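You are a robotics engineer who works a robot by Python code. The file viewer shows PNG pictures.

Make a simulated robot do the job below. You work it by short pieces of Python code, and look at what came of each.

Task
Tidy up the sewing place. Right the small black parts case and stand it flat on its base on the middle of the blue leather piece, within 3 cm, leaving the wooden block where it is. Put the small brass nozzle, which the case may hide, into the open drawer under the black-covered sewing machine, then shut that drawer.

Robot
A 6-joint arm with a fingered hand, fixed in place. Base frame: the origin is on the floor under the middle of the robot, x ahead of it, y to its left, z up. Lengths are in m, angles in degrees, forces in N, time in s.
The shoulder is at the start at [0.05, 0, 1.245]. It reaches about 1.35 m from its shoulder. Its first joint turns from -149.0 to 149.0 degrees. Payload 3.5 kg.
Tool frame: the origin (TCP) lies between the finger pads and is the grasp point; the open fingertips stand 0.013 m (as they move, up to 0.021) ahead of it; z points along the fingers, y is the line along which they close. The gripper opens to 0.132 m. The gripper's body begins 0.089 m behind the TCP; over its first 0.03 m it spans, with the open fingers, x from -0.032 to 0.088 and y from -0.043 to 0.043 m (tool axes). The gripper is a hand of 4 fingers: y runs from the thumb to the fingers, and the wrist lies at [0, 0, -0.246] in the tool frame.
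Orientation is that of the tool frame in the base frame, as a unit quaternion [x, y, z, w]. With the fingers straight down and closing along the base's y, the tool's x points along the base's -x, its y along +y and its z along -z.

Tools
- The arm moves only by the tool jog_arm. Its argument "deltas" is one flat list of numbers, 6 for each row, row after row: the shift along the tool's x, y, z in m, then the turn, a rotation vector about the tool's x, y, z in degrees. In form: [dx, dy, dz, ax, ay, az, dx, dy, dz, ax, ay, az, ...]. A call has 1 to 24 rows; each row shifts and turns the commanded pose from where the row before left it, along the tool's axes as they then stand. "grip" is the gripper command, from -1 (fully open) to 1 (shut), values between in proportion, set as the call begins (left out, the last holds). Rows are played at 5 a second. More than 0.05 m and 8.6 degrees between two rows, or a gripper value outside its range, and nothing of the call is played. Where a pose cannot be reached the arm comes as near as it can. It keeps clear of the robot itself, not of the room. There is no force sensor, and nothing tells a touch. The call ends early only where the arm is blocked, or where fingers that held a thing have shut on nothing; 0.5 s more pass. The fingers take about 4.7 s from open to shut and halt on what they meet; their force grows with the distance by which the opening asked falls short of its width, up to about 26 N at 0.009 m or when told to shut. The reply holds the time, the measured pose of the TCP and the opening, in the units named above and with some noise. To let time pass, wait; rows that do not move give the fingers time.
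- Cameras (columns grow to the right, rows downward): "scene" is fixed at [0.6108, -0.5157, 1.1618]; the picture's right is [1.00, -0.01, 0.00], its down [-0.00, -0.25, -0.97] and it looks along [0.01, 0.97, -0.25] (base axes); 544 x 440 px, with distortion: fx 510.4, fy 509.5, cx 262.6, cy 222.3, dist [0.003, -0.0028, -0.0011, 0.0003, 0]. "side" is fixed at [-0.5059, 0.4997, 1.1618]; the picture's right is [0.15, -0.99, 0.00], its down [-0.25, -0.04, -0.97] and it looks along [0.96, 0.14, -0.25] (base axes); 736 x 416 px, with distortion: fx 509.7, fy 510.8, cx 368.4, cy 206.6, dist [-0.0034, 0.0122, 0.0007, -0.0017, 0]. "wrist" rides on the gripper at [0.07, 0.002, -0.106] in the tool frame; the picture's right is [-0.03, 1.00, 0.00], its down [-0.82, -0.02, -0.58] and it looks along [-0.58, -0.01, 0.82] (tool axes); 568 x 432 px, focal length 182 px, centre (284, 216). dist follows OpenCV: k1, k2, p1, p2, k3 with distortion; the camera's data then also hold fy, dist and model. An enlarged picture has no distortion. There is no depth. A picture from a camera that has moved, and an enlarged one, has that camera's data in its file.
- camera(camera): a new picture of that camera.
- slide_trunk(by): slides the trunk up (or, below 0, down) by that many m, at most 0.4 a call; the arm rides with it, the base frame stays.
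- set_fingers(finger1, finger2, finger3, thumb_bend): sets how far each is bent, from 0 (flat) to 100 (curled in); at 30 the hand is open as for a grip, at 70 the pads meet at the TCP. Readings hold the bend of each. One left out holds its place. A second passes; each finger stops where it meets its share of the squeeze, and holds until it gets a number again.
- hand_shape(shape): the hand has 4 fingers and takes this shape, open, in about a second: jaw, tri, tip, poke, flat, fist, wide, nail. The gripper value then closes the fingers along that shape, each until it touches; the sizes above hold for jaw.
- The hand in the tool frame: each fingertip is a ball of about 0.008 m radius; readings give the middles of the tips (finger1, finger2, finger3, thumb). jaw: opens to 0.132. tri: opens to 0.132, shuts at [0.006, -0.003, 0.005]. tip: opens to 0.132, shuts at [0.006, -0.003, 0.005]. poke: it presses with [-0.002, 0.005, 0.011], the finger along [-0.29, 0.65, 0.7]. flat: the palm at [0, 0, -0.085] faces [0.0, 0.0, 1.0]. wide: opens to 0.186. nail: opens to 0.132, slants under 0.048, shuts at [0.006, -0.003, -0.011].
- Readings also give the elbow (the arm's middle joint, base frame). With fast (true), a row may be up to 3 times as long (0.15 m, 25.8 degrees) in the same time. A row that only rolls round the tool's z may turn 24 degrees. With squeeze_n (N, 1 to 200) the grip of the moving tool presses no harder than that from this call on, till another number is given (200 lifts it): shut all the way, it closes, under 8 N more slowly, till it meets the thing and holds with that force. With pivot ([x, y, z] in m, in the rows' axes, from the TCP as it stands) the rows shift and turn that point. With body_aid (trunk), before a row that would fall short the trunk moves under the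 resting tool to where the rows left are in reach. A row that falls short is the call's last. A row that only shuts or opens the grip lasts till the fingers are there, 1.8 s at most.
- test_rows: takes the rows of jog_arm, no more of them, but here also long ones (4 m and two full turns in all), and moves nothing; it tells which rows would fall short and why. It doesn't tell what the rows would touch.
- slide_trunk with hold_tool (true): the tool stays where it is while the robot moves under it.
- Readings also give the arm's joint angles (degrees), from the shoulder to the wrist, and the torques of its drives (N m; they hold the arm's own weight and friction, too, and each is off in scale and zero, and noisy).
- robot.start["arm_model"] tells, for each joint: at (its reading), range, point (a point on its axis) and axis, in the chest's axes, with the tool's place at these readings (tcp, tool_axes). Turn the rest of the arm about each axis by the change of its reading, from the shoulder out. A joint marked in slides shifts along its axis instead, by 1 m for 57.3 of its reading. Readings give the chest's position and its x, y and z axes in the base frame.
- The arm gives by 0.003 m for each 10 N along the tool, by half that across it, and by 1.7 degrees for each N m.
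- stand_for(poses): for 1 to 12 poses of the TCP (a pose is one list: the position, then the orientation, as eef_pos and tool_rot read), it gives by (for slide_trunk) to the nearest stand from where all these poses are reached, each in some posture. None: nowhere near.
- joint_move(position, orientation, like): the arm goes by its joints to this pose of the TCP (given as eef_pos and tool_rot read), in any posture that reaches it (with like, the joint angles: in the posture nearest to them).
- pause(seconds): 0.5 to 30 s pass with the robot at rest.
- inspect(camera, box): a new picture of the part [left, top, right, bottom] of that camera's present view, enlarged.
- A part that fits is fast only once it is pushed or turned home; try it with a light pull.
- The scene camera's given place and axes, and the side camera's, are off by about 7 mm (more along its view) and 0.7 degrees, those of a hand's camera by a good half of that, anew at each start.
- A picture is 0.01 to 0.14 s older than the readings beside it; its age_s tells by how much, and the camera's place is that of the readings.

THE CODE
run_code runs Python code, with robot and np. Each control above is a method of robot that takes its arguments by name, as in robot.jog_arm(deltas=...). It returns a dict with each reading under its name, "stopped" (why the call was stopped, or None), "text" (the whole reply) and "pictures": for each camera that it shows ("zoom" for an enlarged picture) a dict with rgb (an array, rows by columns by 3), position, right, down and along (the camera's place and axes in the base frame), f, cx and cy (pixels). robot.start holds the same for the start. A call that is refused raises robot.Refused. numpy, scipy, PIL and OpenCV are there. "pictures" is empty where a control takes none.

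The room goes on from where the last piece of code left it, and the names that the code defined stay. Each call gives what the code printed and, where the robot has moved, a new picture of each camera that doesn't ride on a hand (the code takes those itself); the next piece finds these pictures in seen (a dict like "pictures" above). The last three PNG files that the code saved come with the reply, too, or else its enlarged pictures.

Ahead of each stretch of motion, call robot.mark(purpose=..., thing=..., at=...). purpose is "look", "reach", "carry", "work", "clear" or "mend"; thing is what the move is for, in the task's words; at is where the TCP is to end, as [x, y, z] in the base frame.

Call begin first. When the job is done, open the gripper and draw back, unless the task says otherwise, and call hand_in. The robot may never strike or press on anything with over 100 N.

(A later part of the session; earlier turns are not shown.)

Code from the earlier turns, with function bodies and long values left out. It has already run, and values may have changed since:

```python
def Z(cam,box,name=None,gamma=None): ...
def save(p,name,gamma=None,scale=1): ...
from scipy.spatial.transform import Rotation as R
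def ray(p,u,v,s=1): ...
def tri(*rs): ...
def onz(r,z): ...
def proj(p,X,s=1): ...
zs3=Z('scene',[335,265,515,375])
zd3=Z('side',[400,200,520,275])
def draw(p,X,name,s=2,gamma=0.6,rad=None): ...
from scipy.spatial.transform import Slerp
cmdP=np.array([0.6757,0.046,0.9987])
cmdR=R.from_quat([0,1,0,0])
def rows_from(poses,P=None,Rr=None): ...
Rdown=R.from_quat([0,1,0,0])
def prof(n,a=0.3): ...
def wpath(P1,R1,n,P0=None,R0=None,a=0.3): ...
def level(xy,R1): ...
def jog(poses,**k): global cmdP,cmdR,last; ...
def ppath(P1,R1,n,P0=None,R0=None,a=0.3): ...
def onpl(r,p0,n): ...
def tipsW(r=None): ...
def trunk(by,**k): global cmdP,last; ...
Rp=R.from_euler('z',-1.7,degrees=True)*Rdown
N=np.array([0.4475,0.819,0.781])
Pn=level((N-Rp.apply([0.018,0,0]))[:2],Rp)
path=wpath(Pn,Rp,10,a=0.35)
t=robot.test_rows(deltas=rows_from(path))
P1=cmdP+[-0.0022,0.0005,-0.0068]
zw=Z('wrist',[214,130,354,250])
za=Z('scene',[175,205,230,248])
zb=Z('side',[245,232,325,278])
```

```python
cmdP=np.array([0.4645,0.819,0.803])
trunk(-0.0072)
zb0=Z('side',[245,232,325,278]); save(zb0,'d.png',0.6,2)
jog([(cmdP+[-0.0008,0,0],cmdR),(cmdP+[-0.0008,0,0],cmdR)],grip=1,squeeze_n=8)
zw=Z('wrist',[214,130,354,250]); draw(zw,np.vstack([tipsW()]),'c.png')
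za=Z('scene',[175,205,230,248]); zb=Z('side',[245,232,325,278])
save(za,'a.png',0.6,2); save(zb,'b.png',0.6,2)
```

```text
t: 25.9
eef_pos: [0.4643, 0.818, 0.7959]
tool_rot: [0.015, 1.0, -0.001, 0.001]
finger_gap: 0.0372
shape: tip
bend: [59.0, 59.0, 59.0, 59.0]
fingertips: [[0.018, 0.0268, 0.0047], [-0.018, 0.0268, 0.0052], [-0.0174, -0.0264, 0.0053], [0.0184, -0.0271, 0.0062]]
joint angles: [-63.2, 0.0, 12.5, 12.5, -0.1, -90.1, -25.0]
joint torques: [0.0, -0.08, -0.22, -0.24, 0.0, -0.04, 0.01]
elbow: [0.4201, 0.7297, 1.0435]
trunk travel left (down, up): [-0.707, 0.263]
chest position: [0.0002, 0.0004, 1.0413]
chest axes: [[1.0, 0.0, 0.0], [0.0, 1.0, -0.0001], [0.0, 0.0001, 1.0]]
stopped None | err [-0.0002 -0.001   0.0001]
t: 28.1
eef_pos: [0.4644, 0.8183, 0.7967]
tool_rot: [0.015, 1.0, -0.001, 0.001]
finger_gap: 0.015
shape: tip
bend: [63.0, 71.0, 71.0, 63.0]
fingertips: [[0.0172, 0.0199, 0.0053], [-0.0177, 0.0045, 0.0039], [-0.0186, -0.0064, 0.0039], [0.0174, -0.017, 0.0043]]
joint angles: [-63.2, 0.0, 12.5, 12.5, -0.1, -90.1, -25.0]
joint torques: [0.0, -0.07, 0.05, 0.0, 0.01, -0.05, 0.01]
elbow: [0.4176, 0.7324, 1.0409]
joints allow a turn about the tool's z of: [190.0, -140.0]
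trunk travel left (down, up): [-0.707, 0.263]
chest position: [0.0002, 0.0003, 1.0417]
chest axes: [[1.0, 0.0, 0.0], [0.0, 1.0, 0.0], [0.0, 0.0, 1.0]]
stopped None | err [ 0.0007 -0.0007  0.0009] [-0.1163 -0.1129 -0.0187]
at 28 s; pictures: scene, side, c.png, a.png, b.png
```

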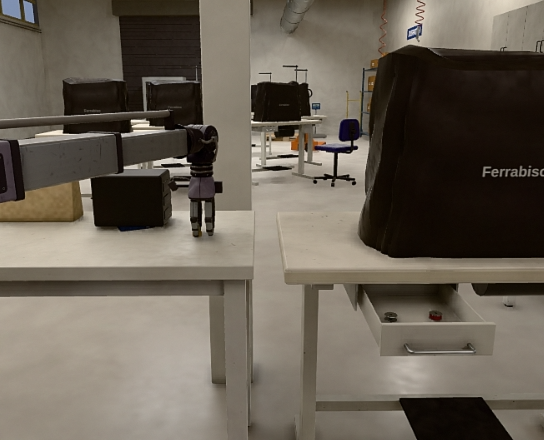

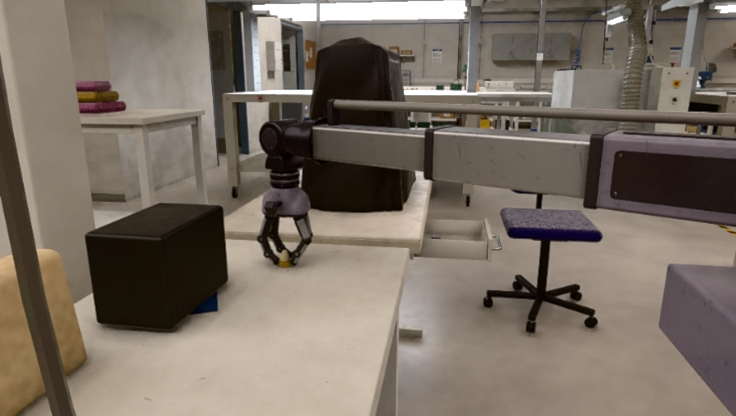

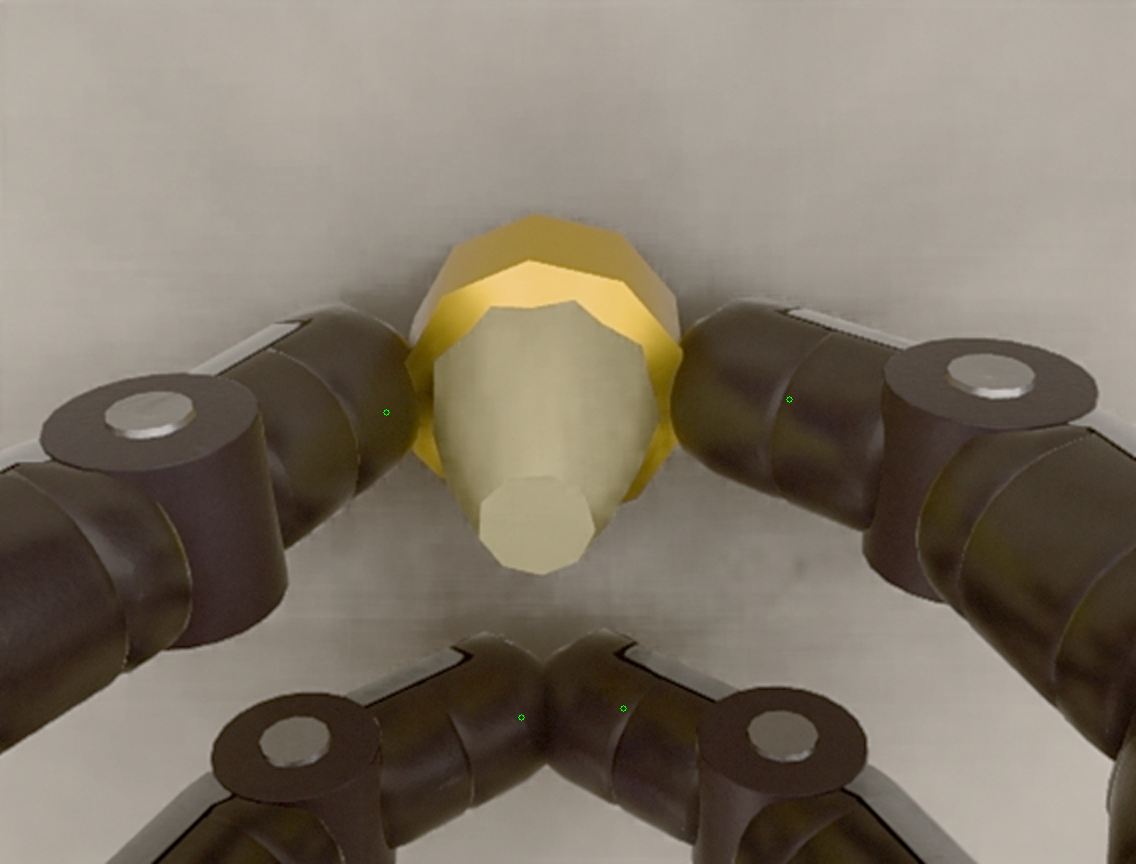

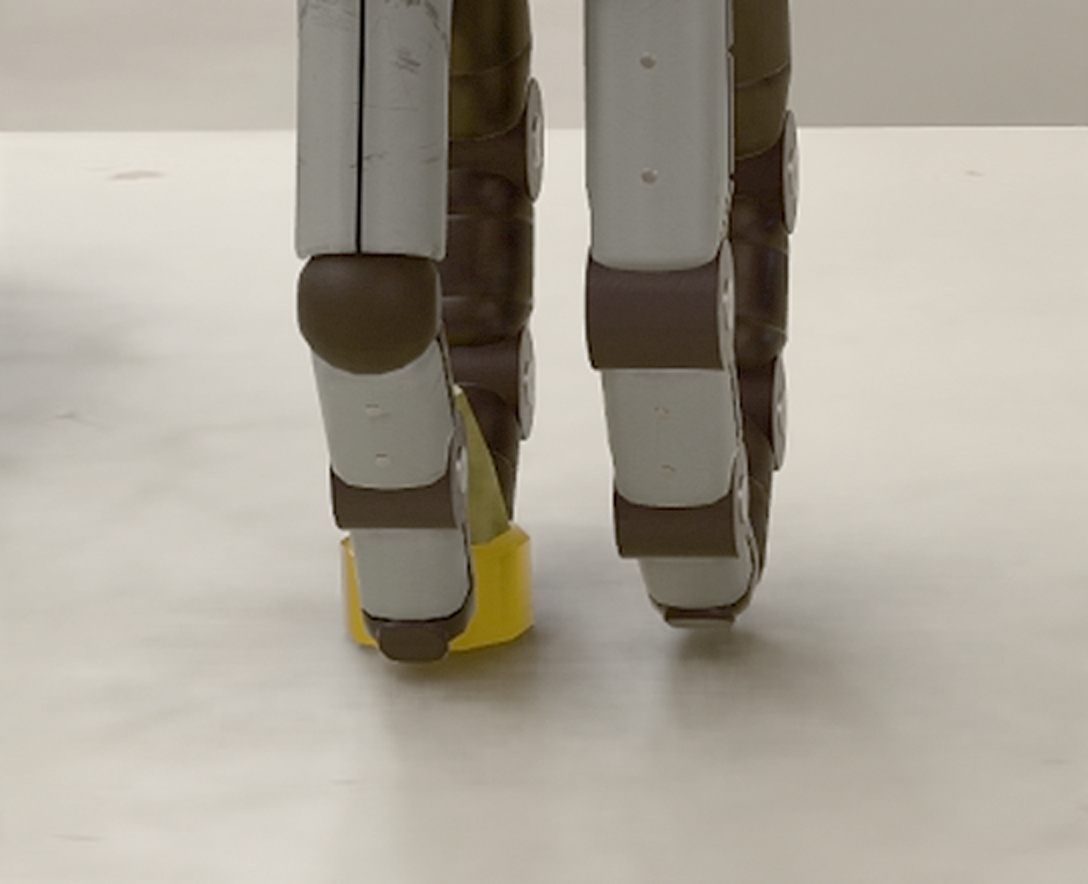

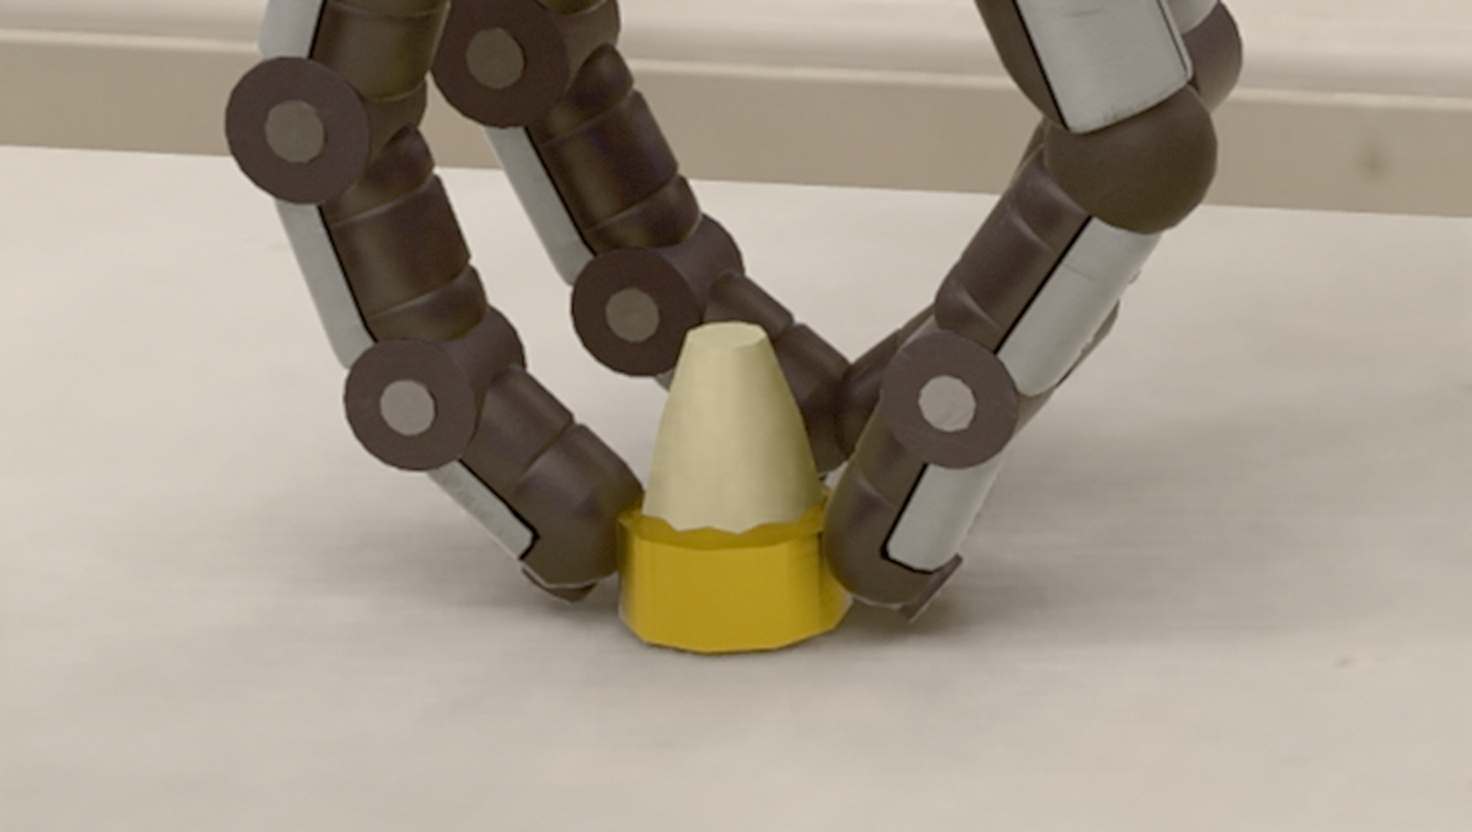

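```python
robot.mark(purpose='carry',thing='small brass nozzle',at=[0.955,0.458,0.692])
trunk(0.045)
zw=Z('wrist',[214,130,354,250]); save(zw,'c.png',0.6,1)
S0=robot.start['pictures']['scene']; D0=robot.start['pictures']['side']
print('cover scene',[onz(ray(S0,u,v),0.781) for u,v in [(358,236),(368,250),(390,257),(450,258)]])
print('cover side',[onz(ray(D0,u,v),0.781) for u,v in [(298,206),(340,211),(402,210),(415,180)]])
print('floor right wall', tri(ray(zs3,765,452,2),ray(zd3,560,387,2)))
print('floor by side', onpl(ray(zd3,800,396,2),np.array([1.044,0,0]),np.array([1.,0,0])), onpl(ray(zd3,968,405,2),np.array([1.044,0,0]),np.array([1.,0,0])))
print('back wall',onz(ray(zs3,622,288,2),0.677),onz(ray(zs3,205,291,2),0.677))
print('bobbin2',onz(ray(zs3,338,408,2),0.690))
zo=Z('scene',[40,125,100,165]); save(zo,'a.png',0.7,2)
```

```text
t: 29.2
eef_pos: [0.4645, 0.8185, 0.8412]
tool_rot: [0.015, 1.0, -0.001, 0.001]
finger_gap: 0.015
shape: tip
bend: [63.0, 71.0, 71.0, 64.0]
fingertips: [[0.0172, 0.0199, 0.0053], [-0.0177, 0.0045, 0.0039], [-0.0186, -0.0064, 0.0039], [0.0175, -0.017, 0.0044]]
joint angles: [-63.2, 0.0, 12.5, 12.5, -0.1, -90.1, -25.0]
joint torques: [-0.14, -0.08, 0.28, -0.15, 0.01, -0.06, 0.01]
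elbow: [0.4191, 0.7303, 1.0863]
trunk travel left (down, up): [-0.752, 0.218]
chest position: [-0.0003, 0.0006, 1.0867]
chest axes: [[1.0, 0.0, 0.0], [0.0, 1.0, -0.0001], [0.0, 0.0001, 1.0]]
stopped None | err [ 0.0008 -0.0005  0.0004]
cover scene [array([0.8787, 0.8151, 0.781 ]), array([0.8798, 0.6889, 0.781 ]), array([0.9205, 0.6334, 0.781 ]), array([1.06 , 0.625, 0.781])]
cover side [array([0.9328, 0.925 , 0.781 ]), array([0.894 , 0.7885, 0.781 ]), array([0.9314, 0.6116, 0.781 ]), array([1.3768, 0.5994, 0.781 ])]
floor right wall (array([1.0428, 0.487 , 0.6795]), [0.0036, 0.0036])
floor by side [1.044 0.419 0.676] [1.044  0.3726 0.6755]
back wall [1.0493 0.6524 0.677 ] [0.8791 0.6504 0.677 ]
bobbin2 [0.8972 0.5101 0.69  ]
at 29 s; pictures: scene, side, c.png, a.png
```

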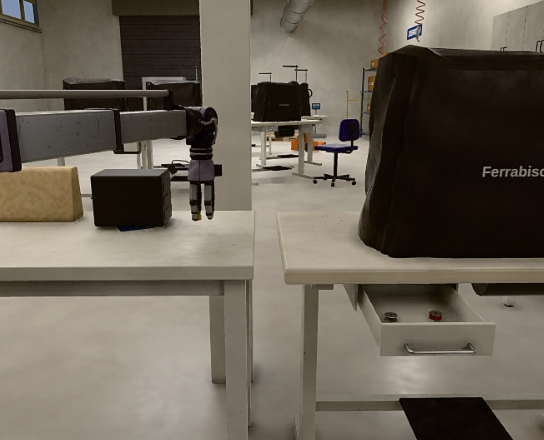

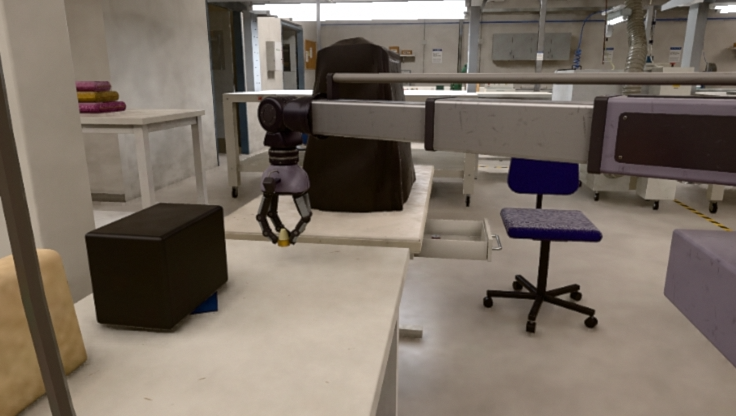

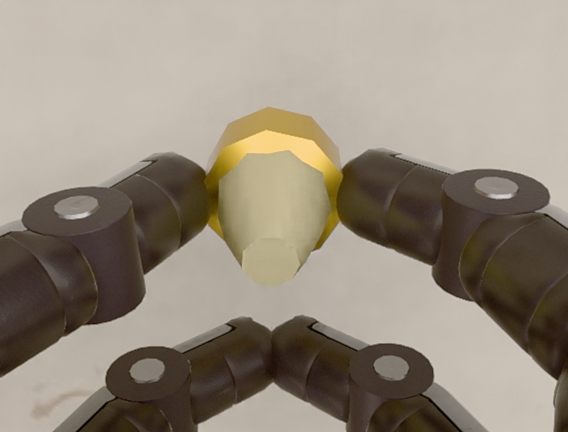

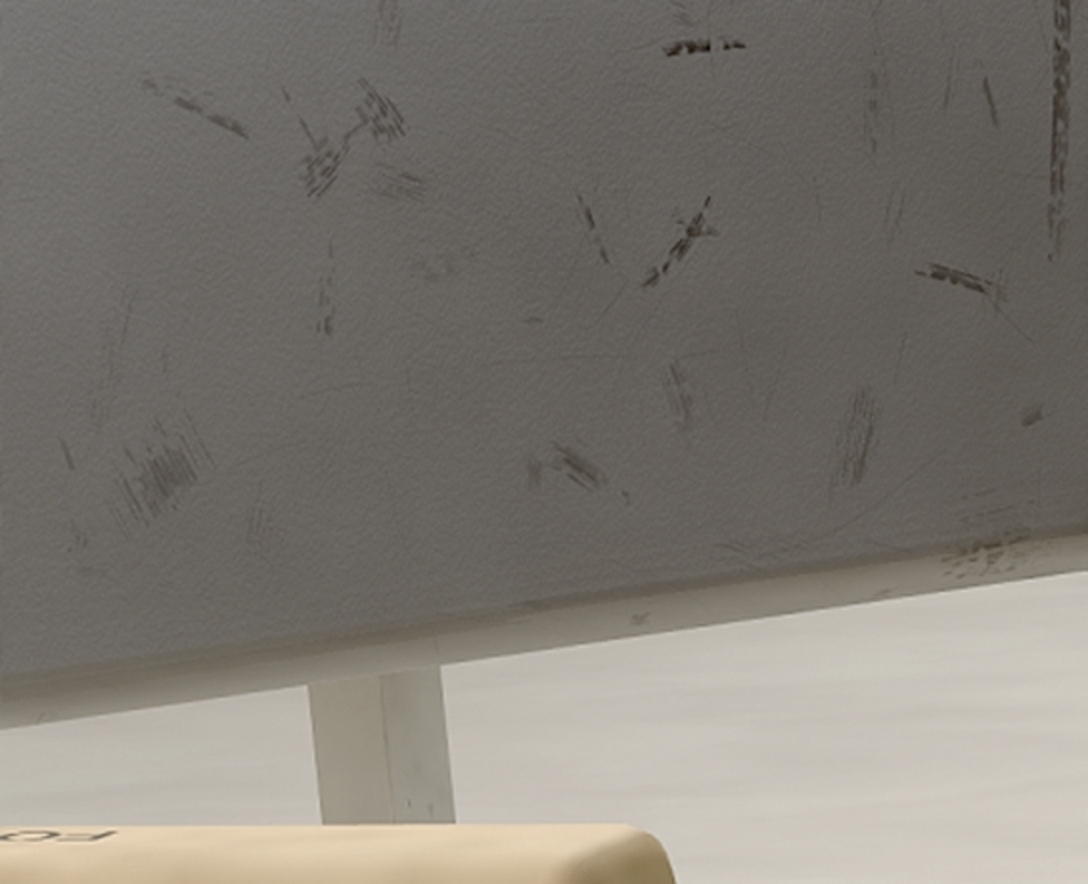

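```python
P0=cmdP.copy(); P2=level([0.962,0.456],Rp); Pc=level([0.70,0.52],Rp)
sl=Slerp([0,1],R.concatenate([cmdR,Rdown]))
path=[((1-s)**2*P0+2*s*(1-s)*Pc+s*s*P2,sl(min(s,1))) for s in prof(24,0.25)]
t=robot.test_rows(deltas=rows_from(path)); print(t['text'])
if 'would fall short' not in t['text']:
    jog(path)
    w5=robot.camera(camera='wrist')['pictures']['wrist']; draw(w5,[[0.944,0.456,0.677],[0.98,0.456,0.677]],'c.png')
    za=Z('scene',[335,215,515,365]); zb=Z('side',[380,165,530,275])
    draw(za,tipsW(),'a.png',rad=0.008); draw(zb,tipsW(),'b.png',rad=0.008)
```

```text
every row is in reach
fingertips at the last pose, as now bent (base frame): [[0.944, 0.476, 0.836], [0.98, 0.461, 0.837], [0.98, 0.45, 0.837], [0.944, 0.439, 0.836]]
t: 34.3
eef_pos: [0.9619, 0.4555, 0.8402]
tool_rot: [-0.001, 1.0, 0.0, 0.002]
finger_gap: 0.015
shape: tip
bend: [63.0, 71.0, 71.0, 64.0]
fingertips: [[0.0172, 0.0199, 0.0053], [-0.0177, 0.0045, 0.0039], [-0.0186, -0.0064, 0.0039], [0.0175, -0.017, 0.0044]]
joint angles: [-26.6, 0.0, 15.5, 15.5, 0.0, -89.8, -63.6]
joint torques: [-0.22, -0.06, -0.15, -0.25, -0.07, 0.08, 0.01]
elbow: [0.8701, 0.41, 1.088]
joints allow a turn about the tool's z of: [230.0, -100.0]
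trunk travel left (down, up): [-0.752, 0.218]
chest position: [-0.0003, 0.0005, 1.0866]
chest axes: [[1.0, 0.0, 0.0], [0.0, 1.0, 0.0], [0.0, 0.0, 1.0]]
stopped None | err [-0.0001 -0.0005 -0.0006] [-0.     -0.2292  0.1146]
at 34 s; pictures: scene, side, c.png, a.png, b.png
```

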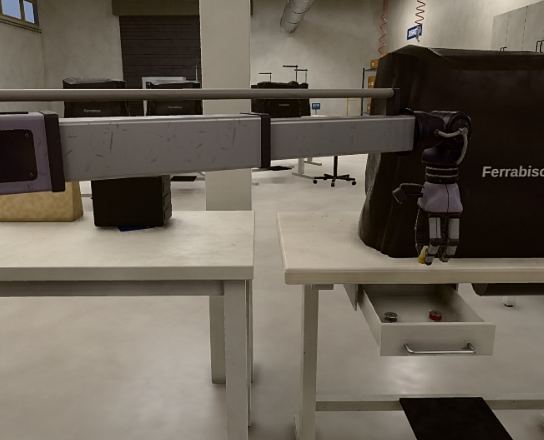

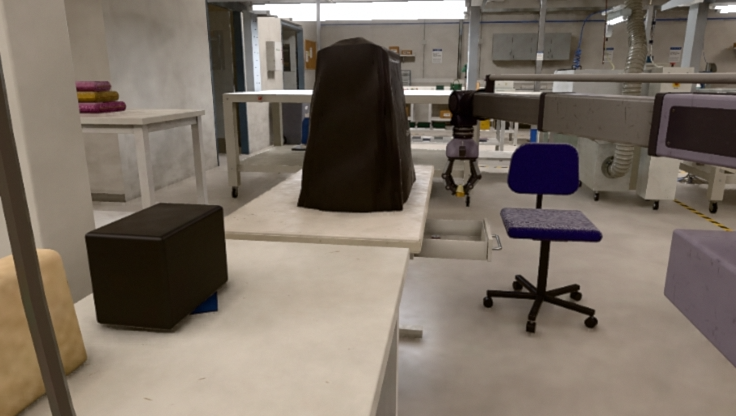

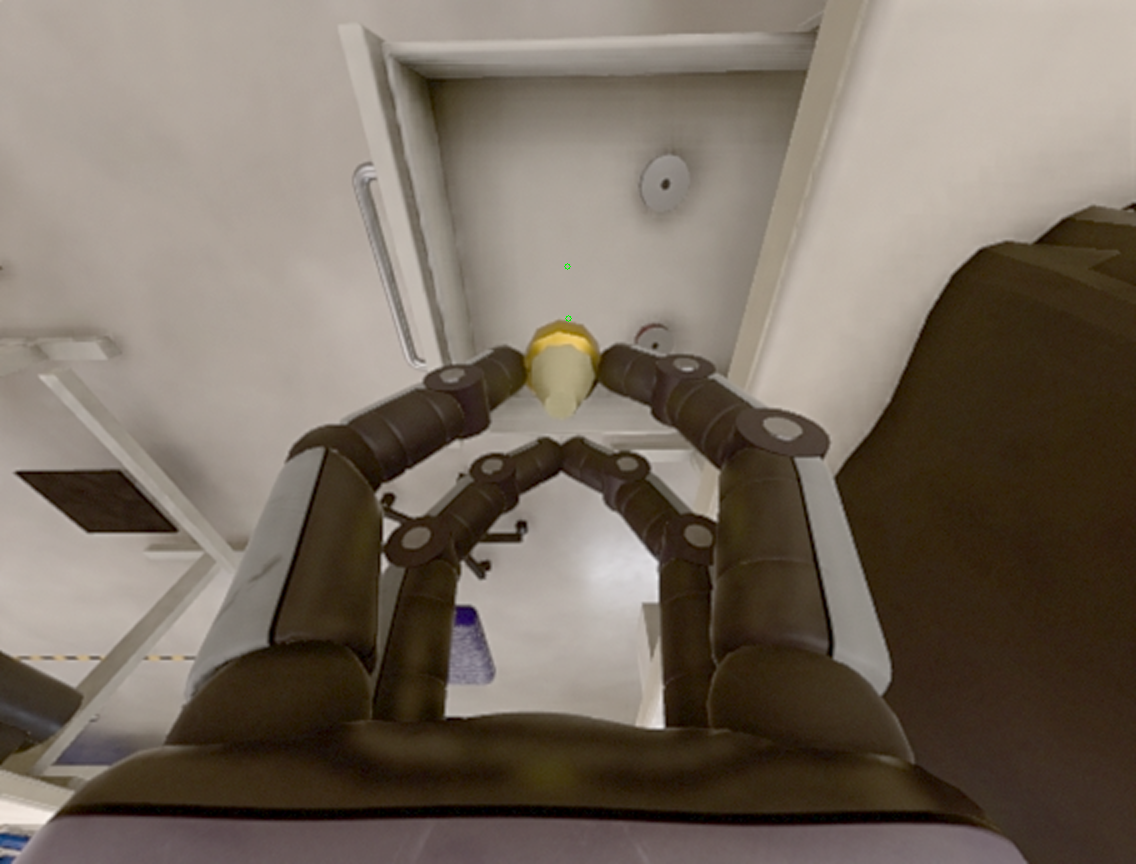

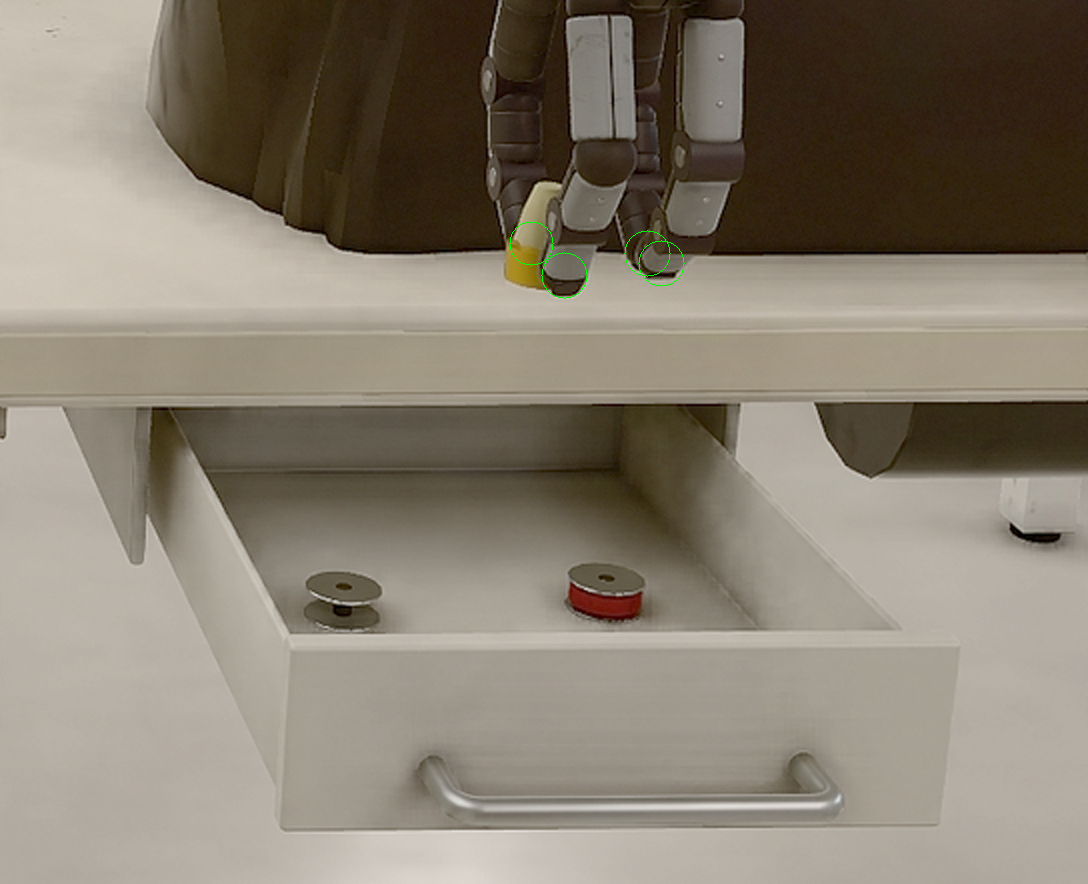

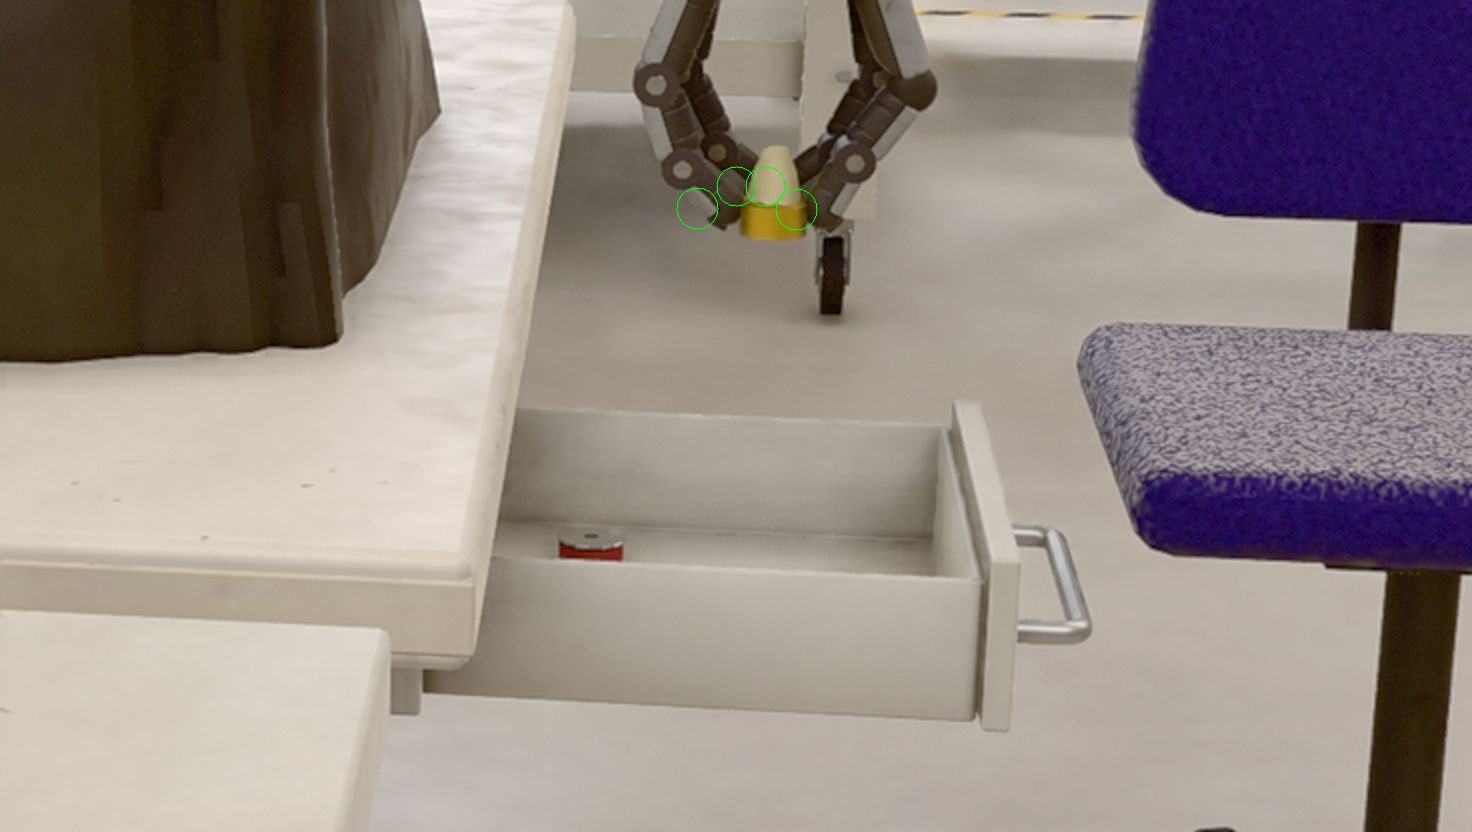

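```python
zw5=Z('wrist',[290,60,380,130])
trunk(0.6932-cmdP[2])
w6=robot.camera(camera='wrist')['pictures']['wrist']; save(w6,'c.png',0.7,2)
za=Z('scene',[335,245,515,375]); zb=Z('side',[380,175,530,275])
save(za,'a.png',0.7,2); save(zb,'b.png',0.7,2)
```

```text
t: 36.5
eef_pos: [0.9619, 0.4582, 0.6929]
tool_rot: [-0.001, 1.0, 0.0, 0.002]
finger_gap: 0.015
shape: tip
bend: [63.0, 71.0, 71.0, 64.0]
fingertips: [[0.0172, 0.0199, 0.0053], [-0.0177, 0.0045, 0.0039], [-0.0186, -0.0064, 0.0039], [0.0175, -0.017, 0.0044]]
joint angles: [-26.6, 0.0, 15.4, 15.4, 0.0, -89.8, -63.6]
joint torques: [0.14, -0.11, -0.14, -0.21, 0.01, -0.04, 0.0]
elbow: [0.8705, 0.4128, 0.938]
trunk travel left (down, up): [-0.604, 0.366]
chest position: [0.0005, 0.0001, 0.9396]
chest axes: [[1.0, 0.0, -0.0001], [0.0, 1.0, 0.0], [0.0001, 0.0, 1.0]]
stopped None | err [-0.0001  0.0022 -0.0003]
at 37 s; pictures: scene, side, c.png, a.png, b.png
```

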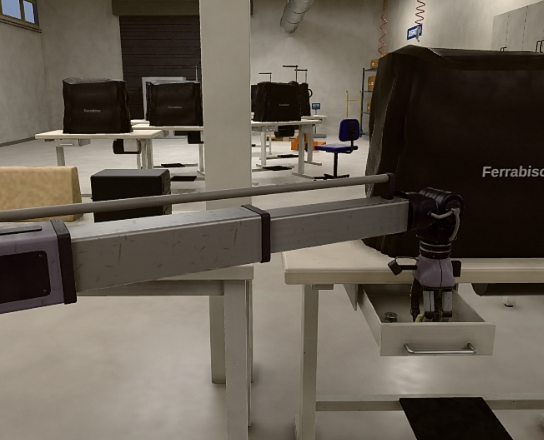

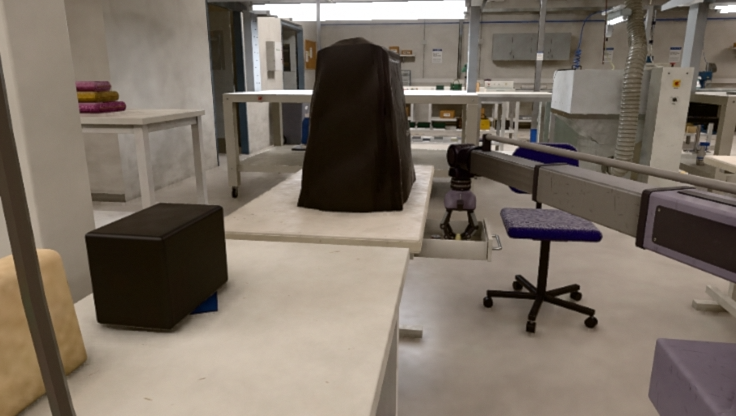

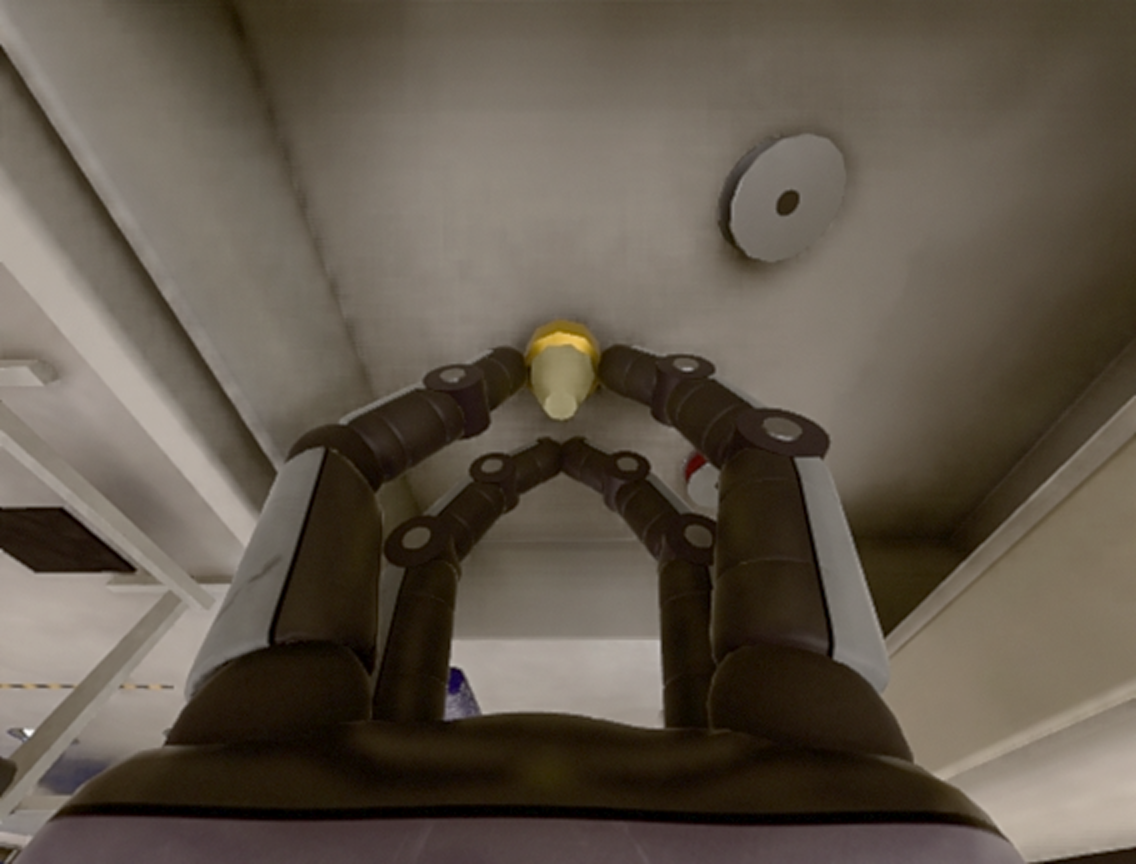

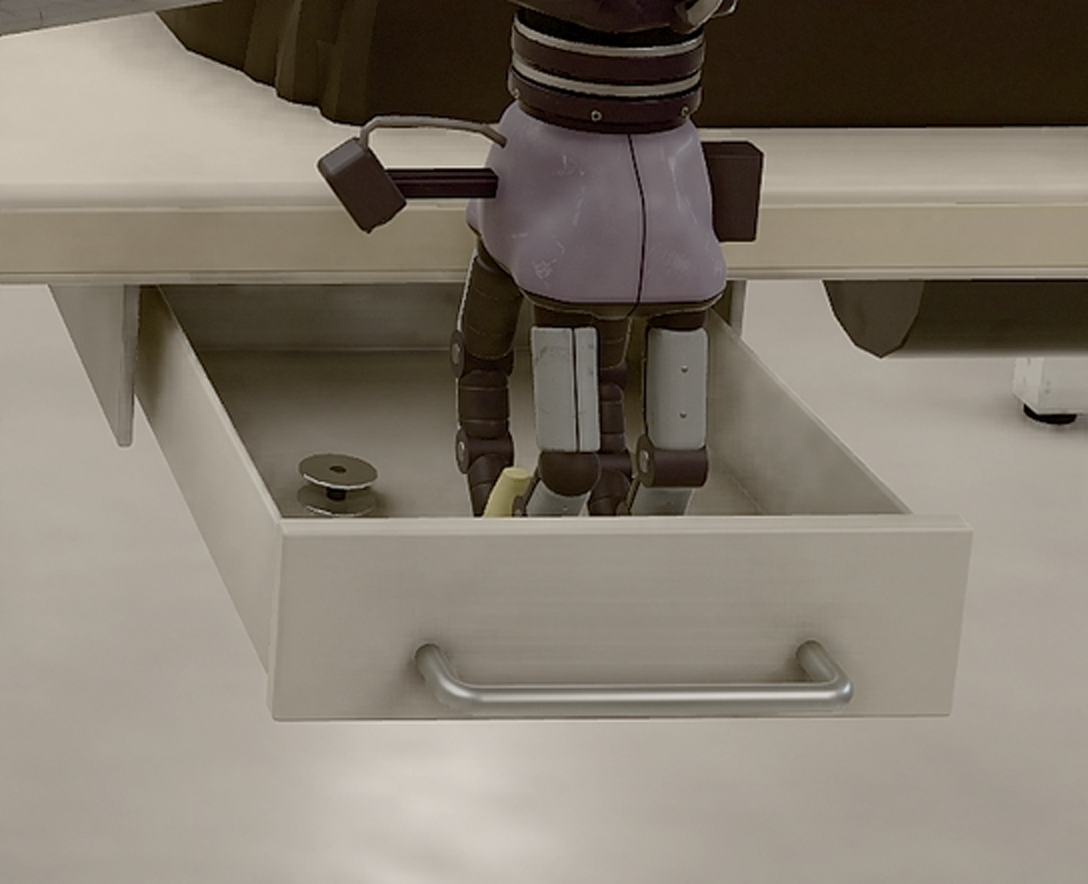

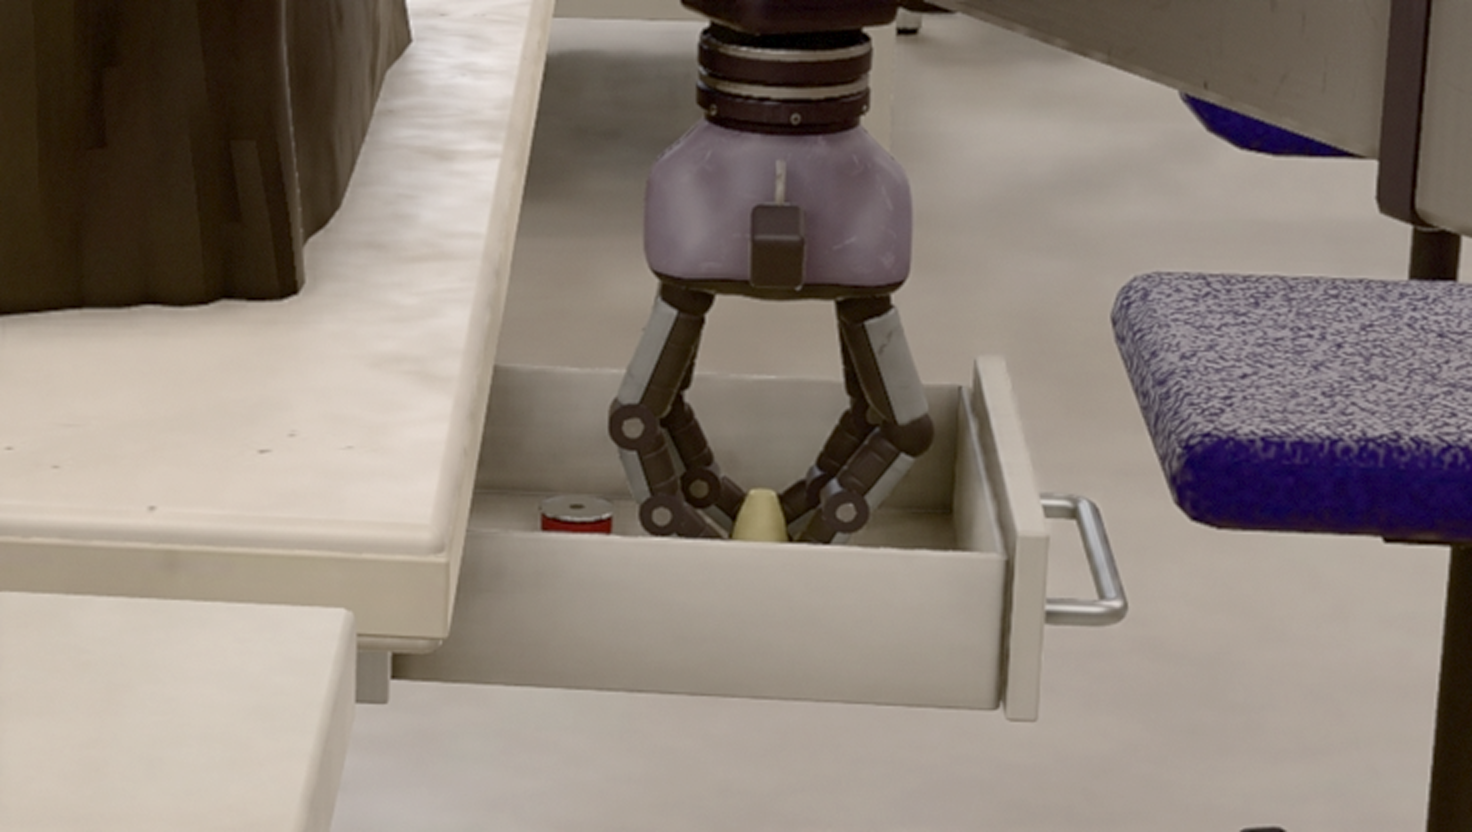

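```python
print('bobbin top',tri(ray(w5,665.5,184,2),ray(w6,788,202,2)))
print('nozzle top fixed cams',tri(ray(za,516,473,2),ray(zb,761,492,2)),'red',tri(ray(zs3,607,400,2),ray(zb,577,506,2)))
print('nozzle top by side',onpl(ray(zb,761,492,2),np.array([0.946,0,0]),np.array([1.,0,0])), 'by scene',onpl(ray(za,516,473,2),np.array([0,0.457,0]),np.array([0,1.,0])))
print('floor by scene',onpl(ray(zs3,765,452,2),np.array([1.045,0,0]),np.array([1.,0,0])))
print('floor line by wrist',onpl(ray(w6,560,542,2),np.array([1.045,0,0]),np.array([1.,0,0])),onpl(ray(w6,320,250,2),np.array([0,0.386,0]),np.array([0,1.,0])))
zw=Z('wrist',[214,130,354,250]); save(zw,'c.png',0.6,2)
```

```text
bobbin top (array([0.8995, 0.5148, 0.6885]), [0.0008, 0.0008])
nozzle top fixed cams (array([0.9399, 0.4477, 0.7146]), [0.0022, 0.0022]) red (array([0.9945, 0.5119, 0.6895]), [0.0024, 0.0024])
nozzle top by side [0.946  0.4468 0.7106] by scene [0.9435 0.457  0.7126]
floor by scene [1.045  0.4909 0.6814]
floor line by wrist [1.045  0.4508 0.6807] [0.9095 0.386  0.6815]
at 37 s; pictures: c.png
```

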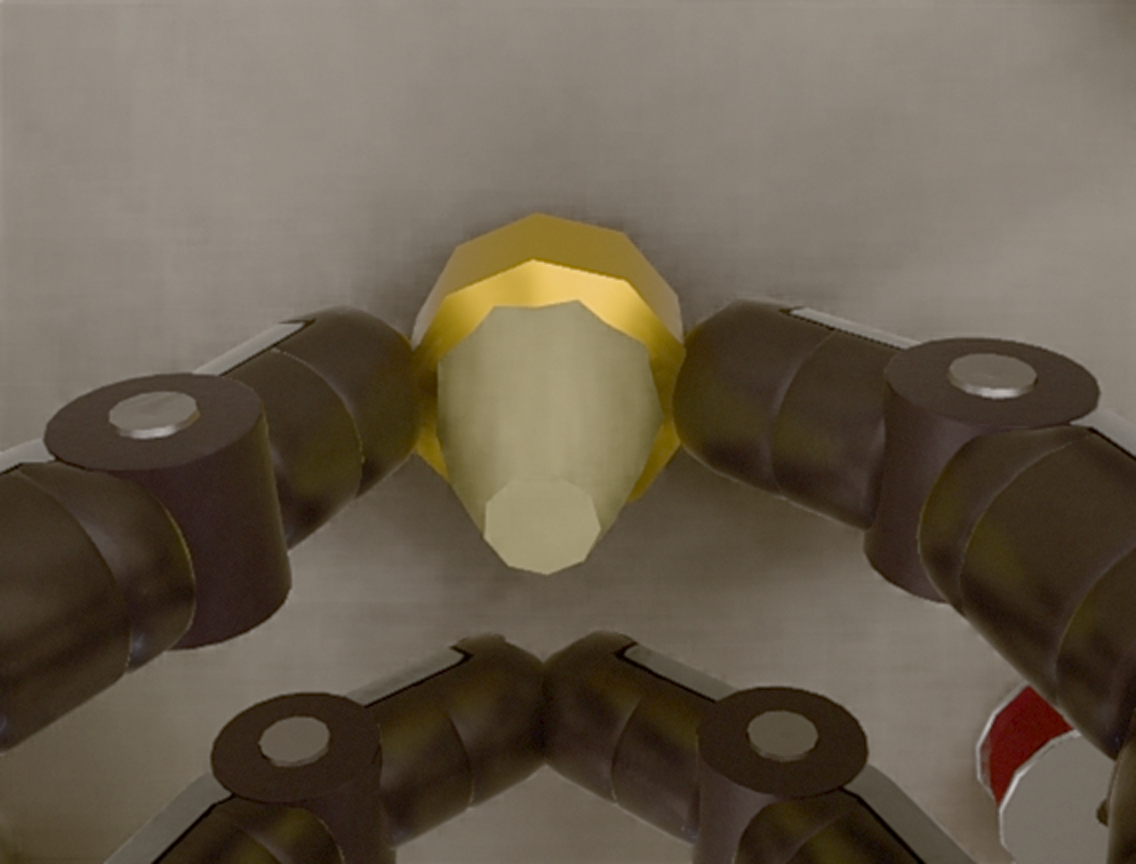

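```python
robot.mark(purpose='clear',thing='small brass nozzle',at=[0.962,0.456,0.772])
jog([(cmdP,cmdR)],grip=0.38)
trunk(0.772-cmdP[2])
w7=robot.camera(camera='wrist')['pictures']['wrist']; save(w7,'c.png',0.7,2)
Rk=R.from_euler('x',45,degrees=True)*Rdown; print(Rk.as_matrix())
Pk=level([0.947,0.300],Rk); print(Pk)
path=wpath(Pk,Rk,13,a=0.3)
print(robot.test_rows(deltas=rows_from(path))['text'])
print('handle',tri(ray(w5,362,176,2),ray(zs3,455,633,2)))
zb=Z('side',[380,175,530,275]); save(zb,'b.png',0.7,2)
zo=Z('scene',[40,125,100,165]); save(zo,'a.png',0.9,2)
```

```text
t: 38.0
eef_pos: [0.9619, 0.4581, 0.693]
tool_rot: [-0.001, 1.0, 0.0, 0.002]
finger_gap: 0.0412
shape: tip
bend: [57.0, 58.0, 58.0, 57.0]
fingertips: [[0.0184, 0.0288, 0.0053], [-0.0179, 0.0273, 0.0042], [-0.0183, -0.0281, 0.0052], [0.0179, -0.0282, 0.0047]]
joint angles: [-26.6, 0.0, 15.4, 15.4, 0.0, -89.8, -63.6]
joint torques: [-0.03, -0.1, 0.03, 0.03, -0.01, -0.04, 0.01]
elbow: [0.8705, 0.4128, 0.938]
joints allow a turn about the tool's z of: [230.0, -100.0]
trunk travel left (down, up): [-0.604, 0.366]
chest position: [0.0005, 0.0001, 0.9396]
chest axes: [[1.0, 0.0, 0.0], [0.0, 1.0, 0.0], [0.0, 0.0, 1.0]]
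stopped None | err [-0.0001  0.0021 -0.0002] [-0.     -0.2292  0.1146]
t: 39.5
eef_pos: [0.9626, 0.4568, 0.7716]
tool_rot: [-0.001, 1.0, 0.0, 0.002]
finger_gap: 0.0415
shape: tip
bend: [57.0, 58.0, 58.0, 57.0]
fingertips: [[0.0184, 0.0288, 0.0053], [-0.0179, 0.0273, 0.0042], [-0.0183, -0.0281, 0.0052], [0.0179, -0.0282, 0.0047]]
joint angles: [-26.6, 0.0, 15.5, 15.5, 0.0, -89.8, -63.6]
joint torques: [-0.05, -0.06, 0.04, 0.03, -0.01, -0.06, 0.01]
elbow: [0.8721, 0.4084, 1.0198]
trunk travel left (down, up): [-0.683, 0.287]
chest position: [-0.0015, -0.0, 1.0184]
chest axes: [[1.0, 0.0, -0.0001], [0.0, 1.0, -0.0001], [0.0001, 0.0001, 1.0]]
stopped None | err [ 0.0006  0.0008 -0.0004]
[[-1.      0.      0.    ]
 [ 0.      0.7071  0.7071]
 [ 0.      0.7071 -0.7071]]
[0.947  0.3    0.8441]
every row is in reach
fingertips at the last pose, as now bent (base frame): [[0.929, 0.325, 0.861], [0.965, 0.324, 0.86], [0.965, 0.284, 0.821], [0.929, 0.284, 0.821]]
handle (array([0.8907, 0.3408, 0.6929]), [0.0001, 0.0001])
at 39 s; pictures: scene, side, c.png, b.png, a.png
```

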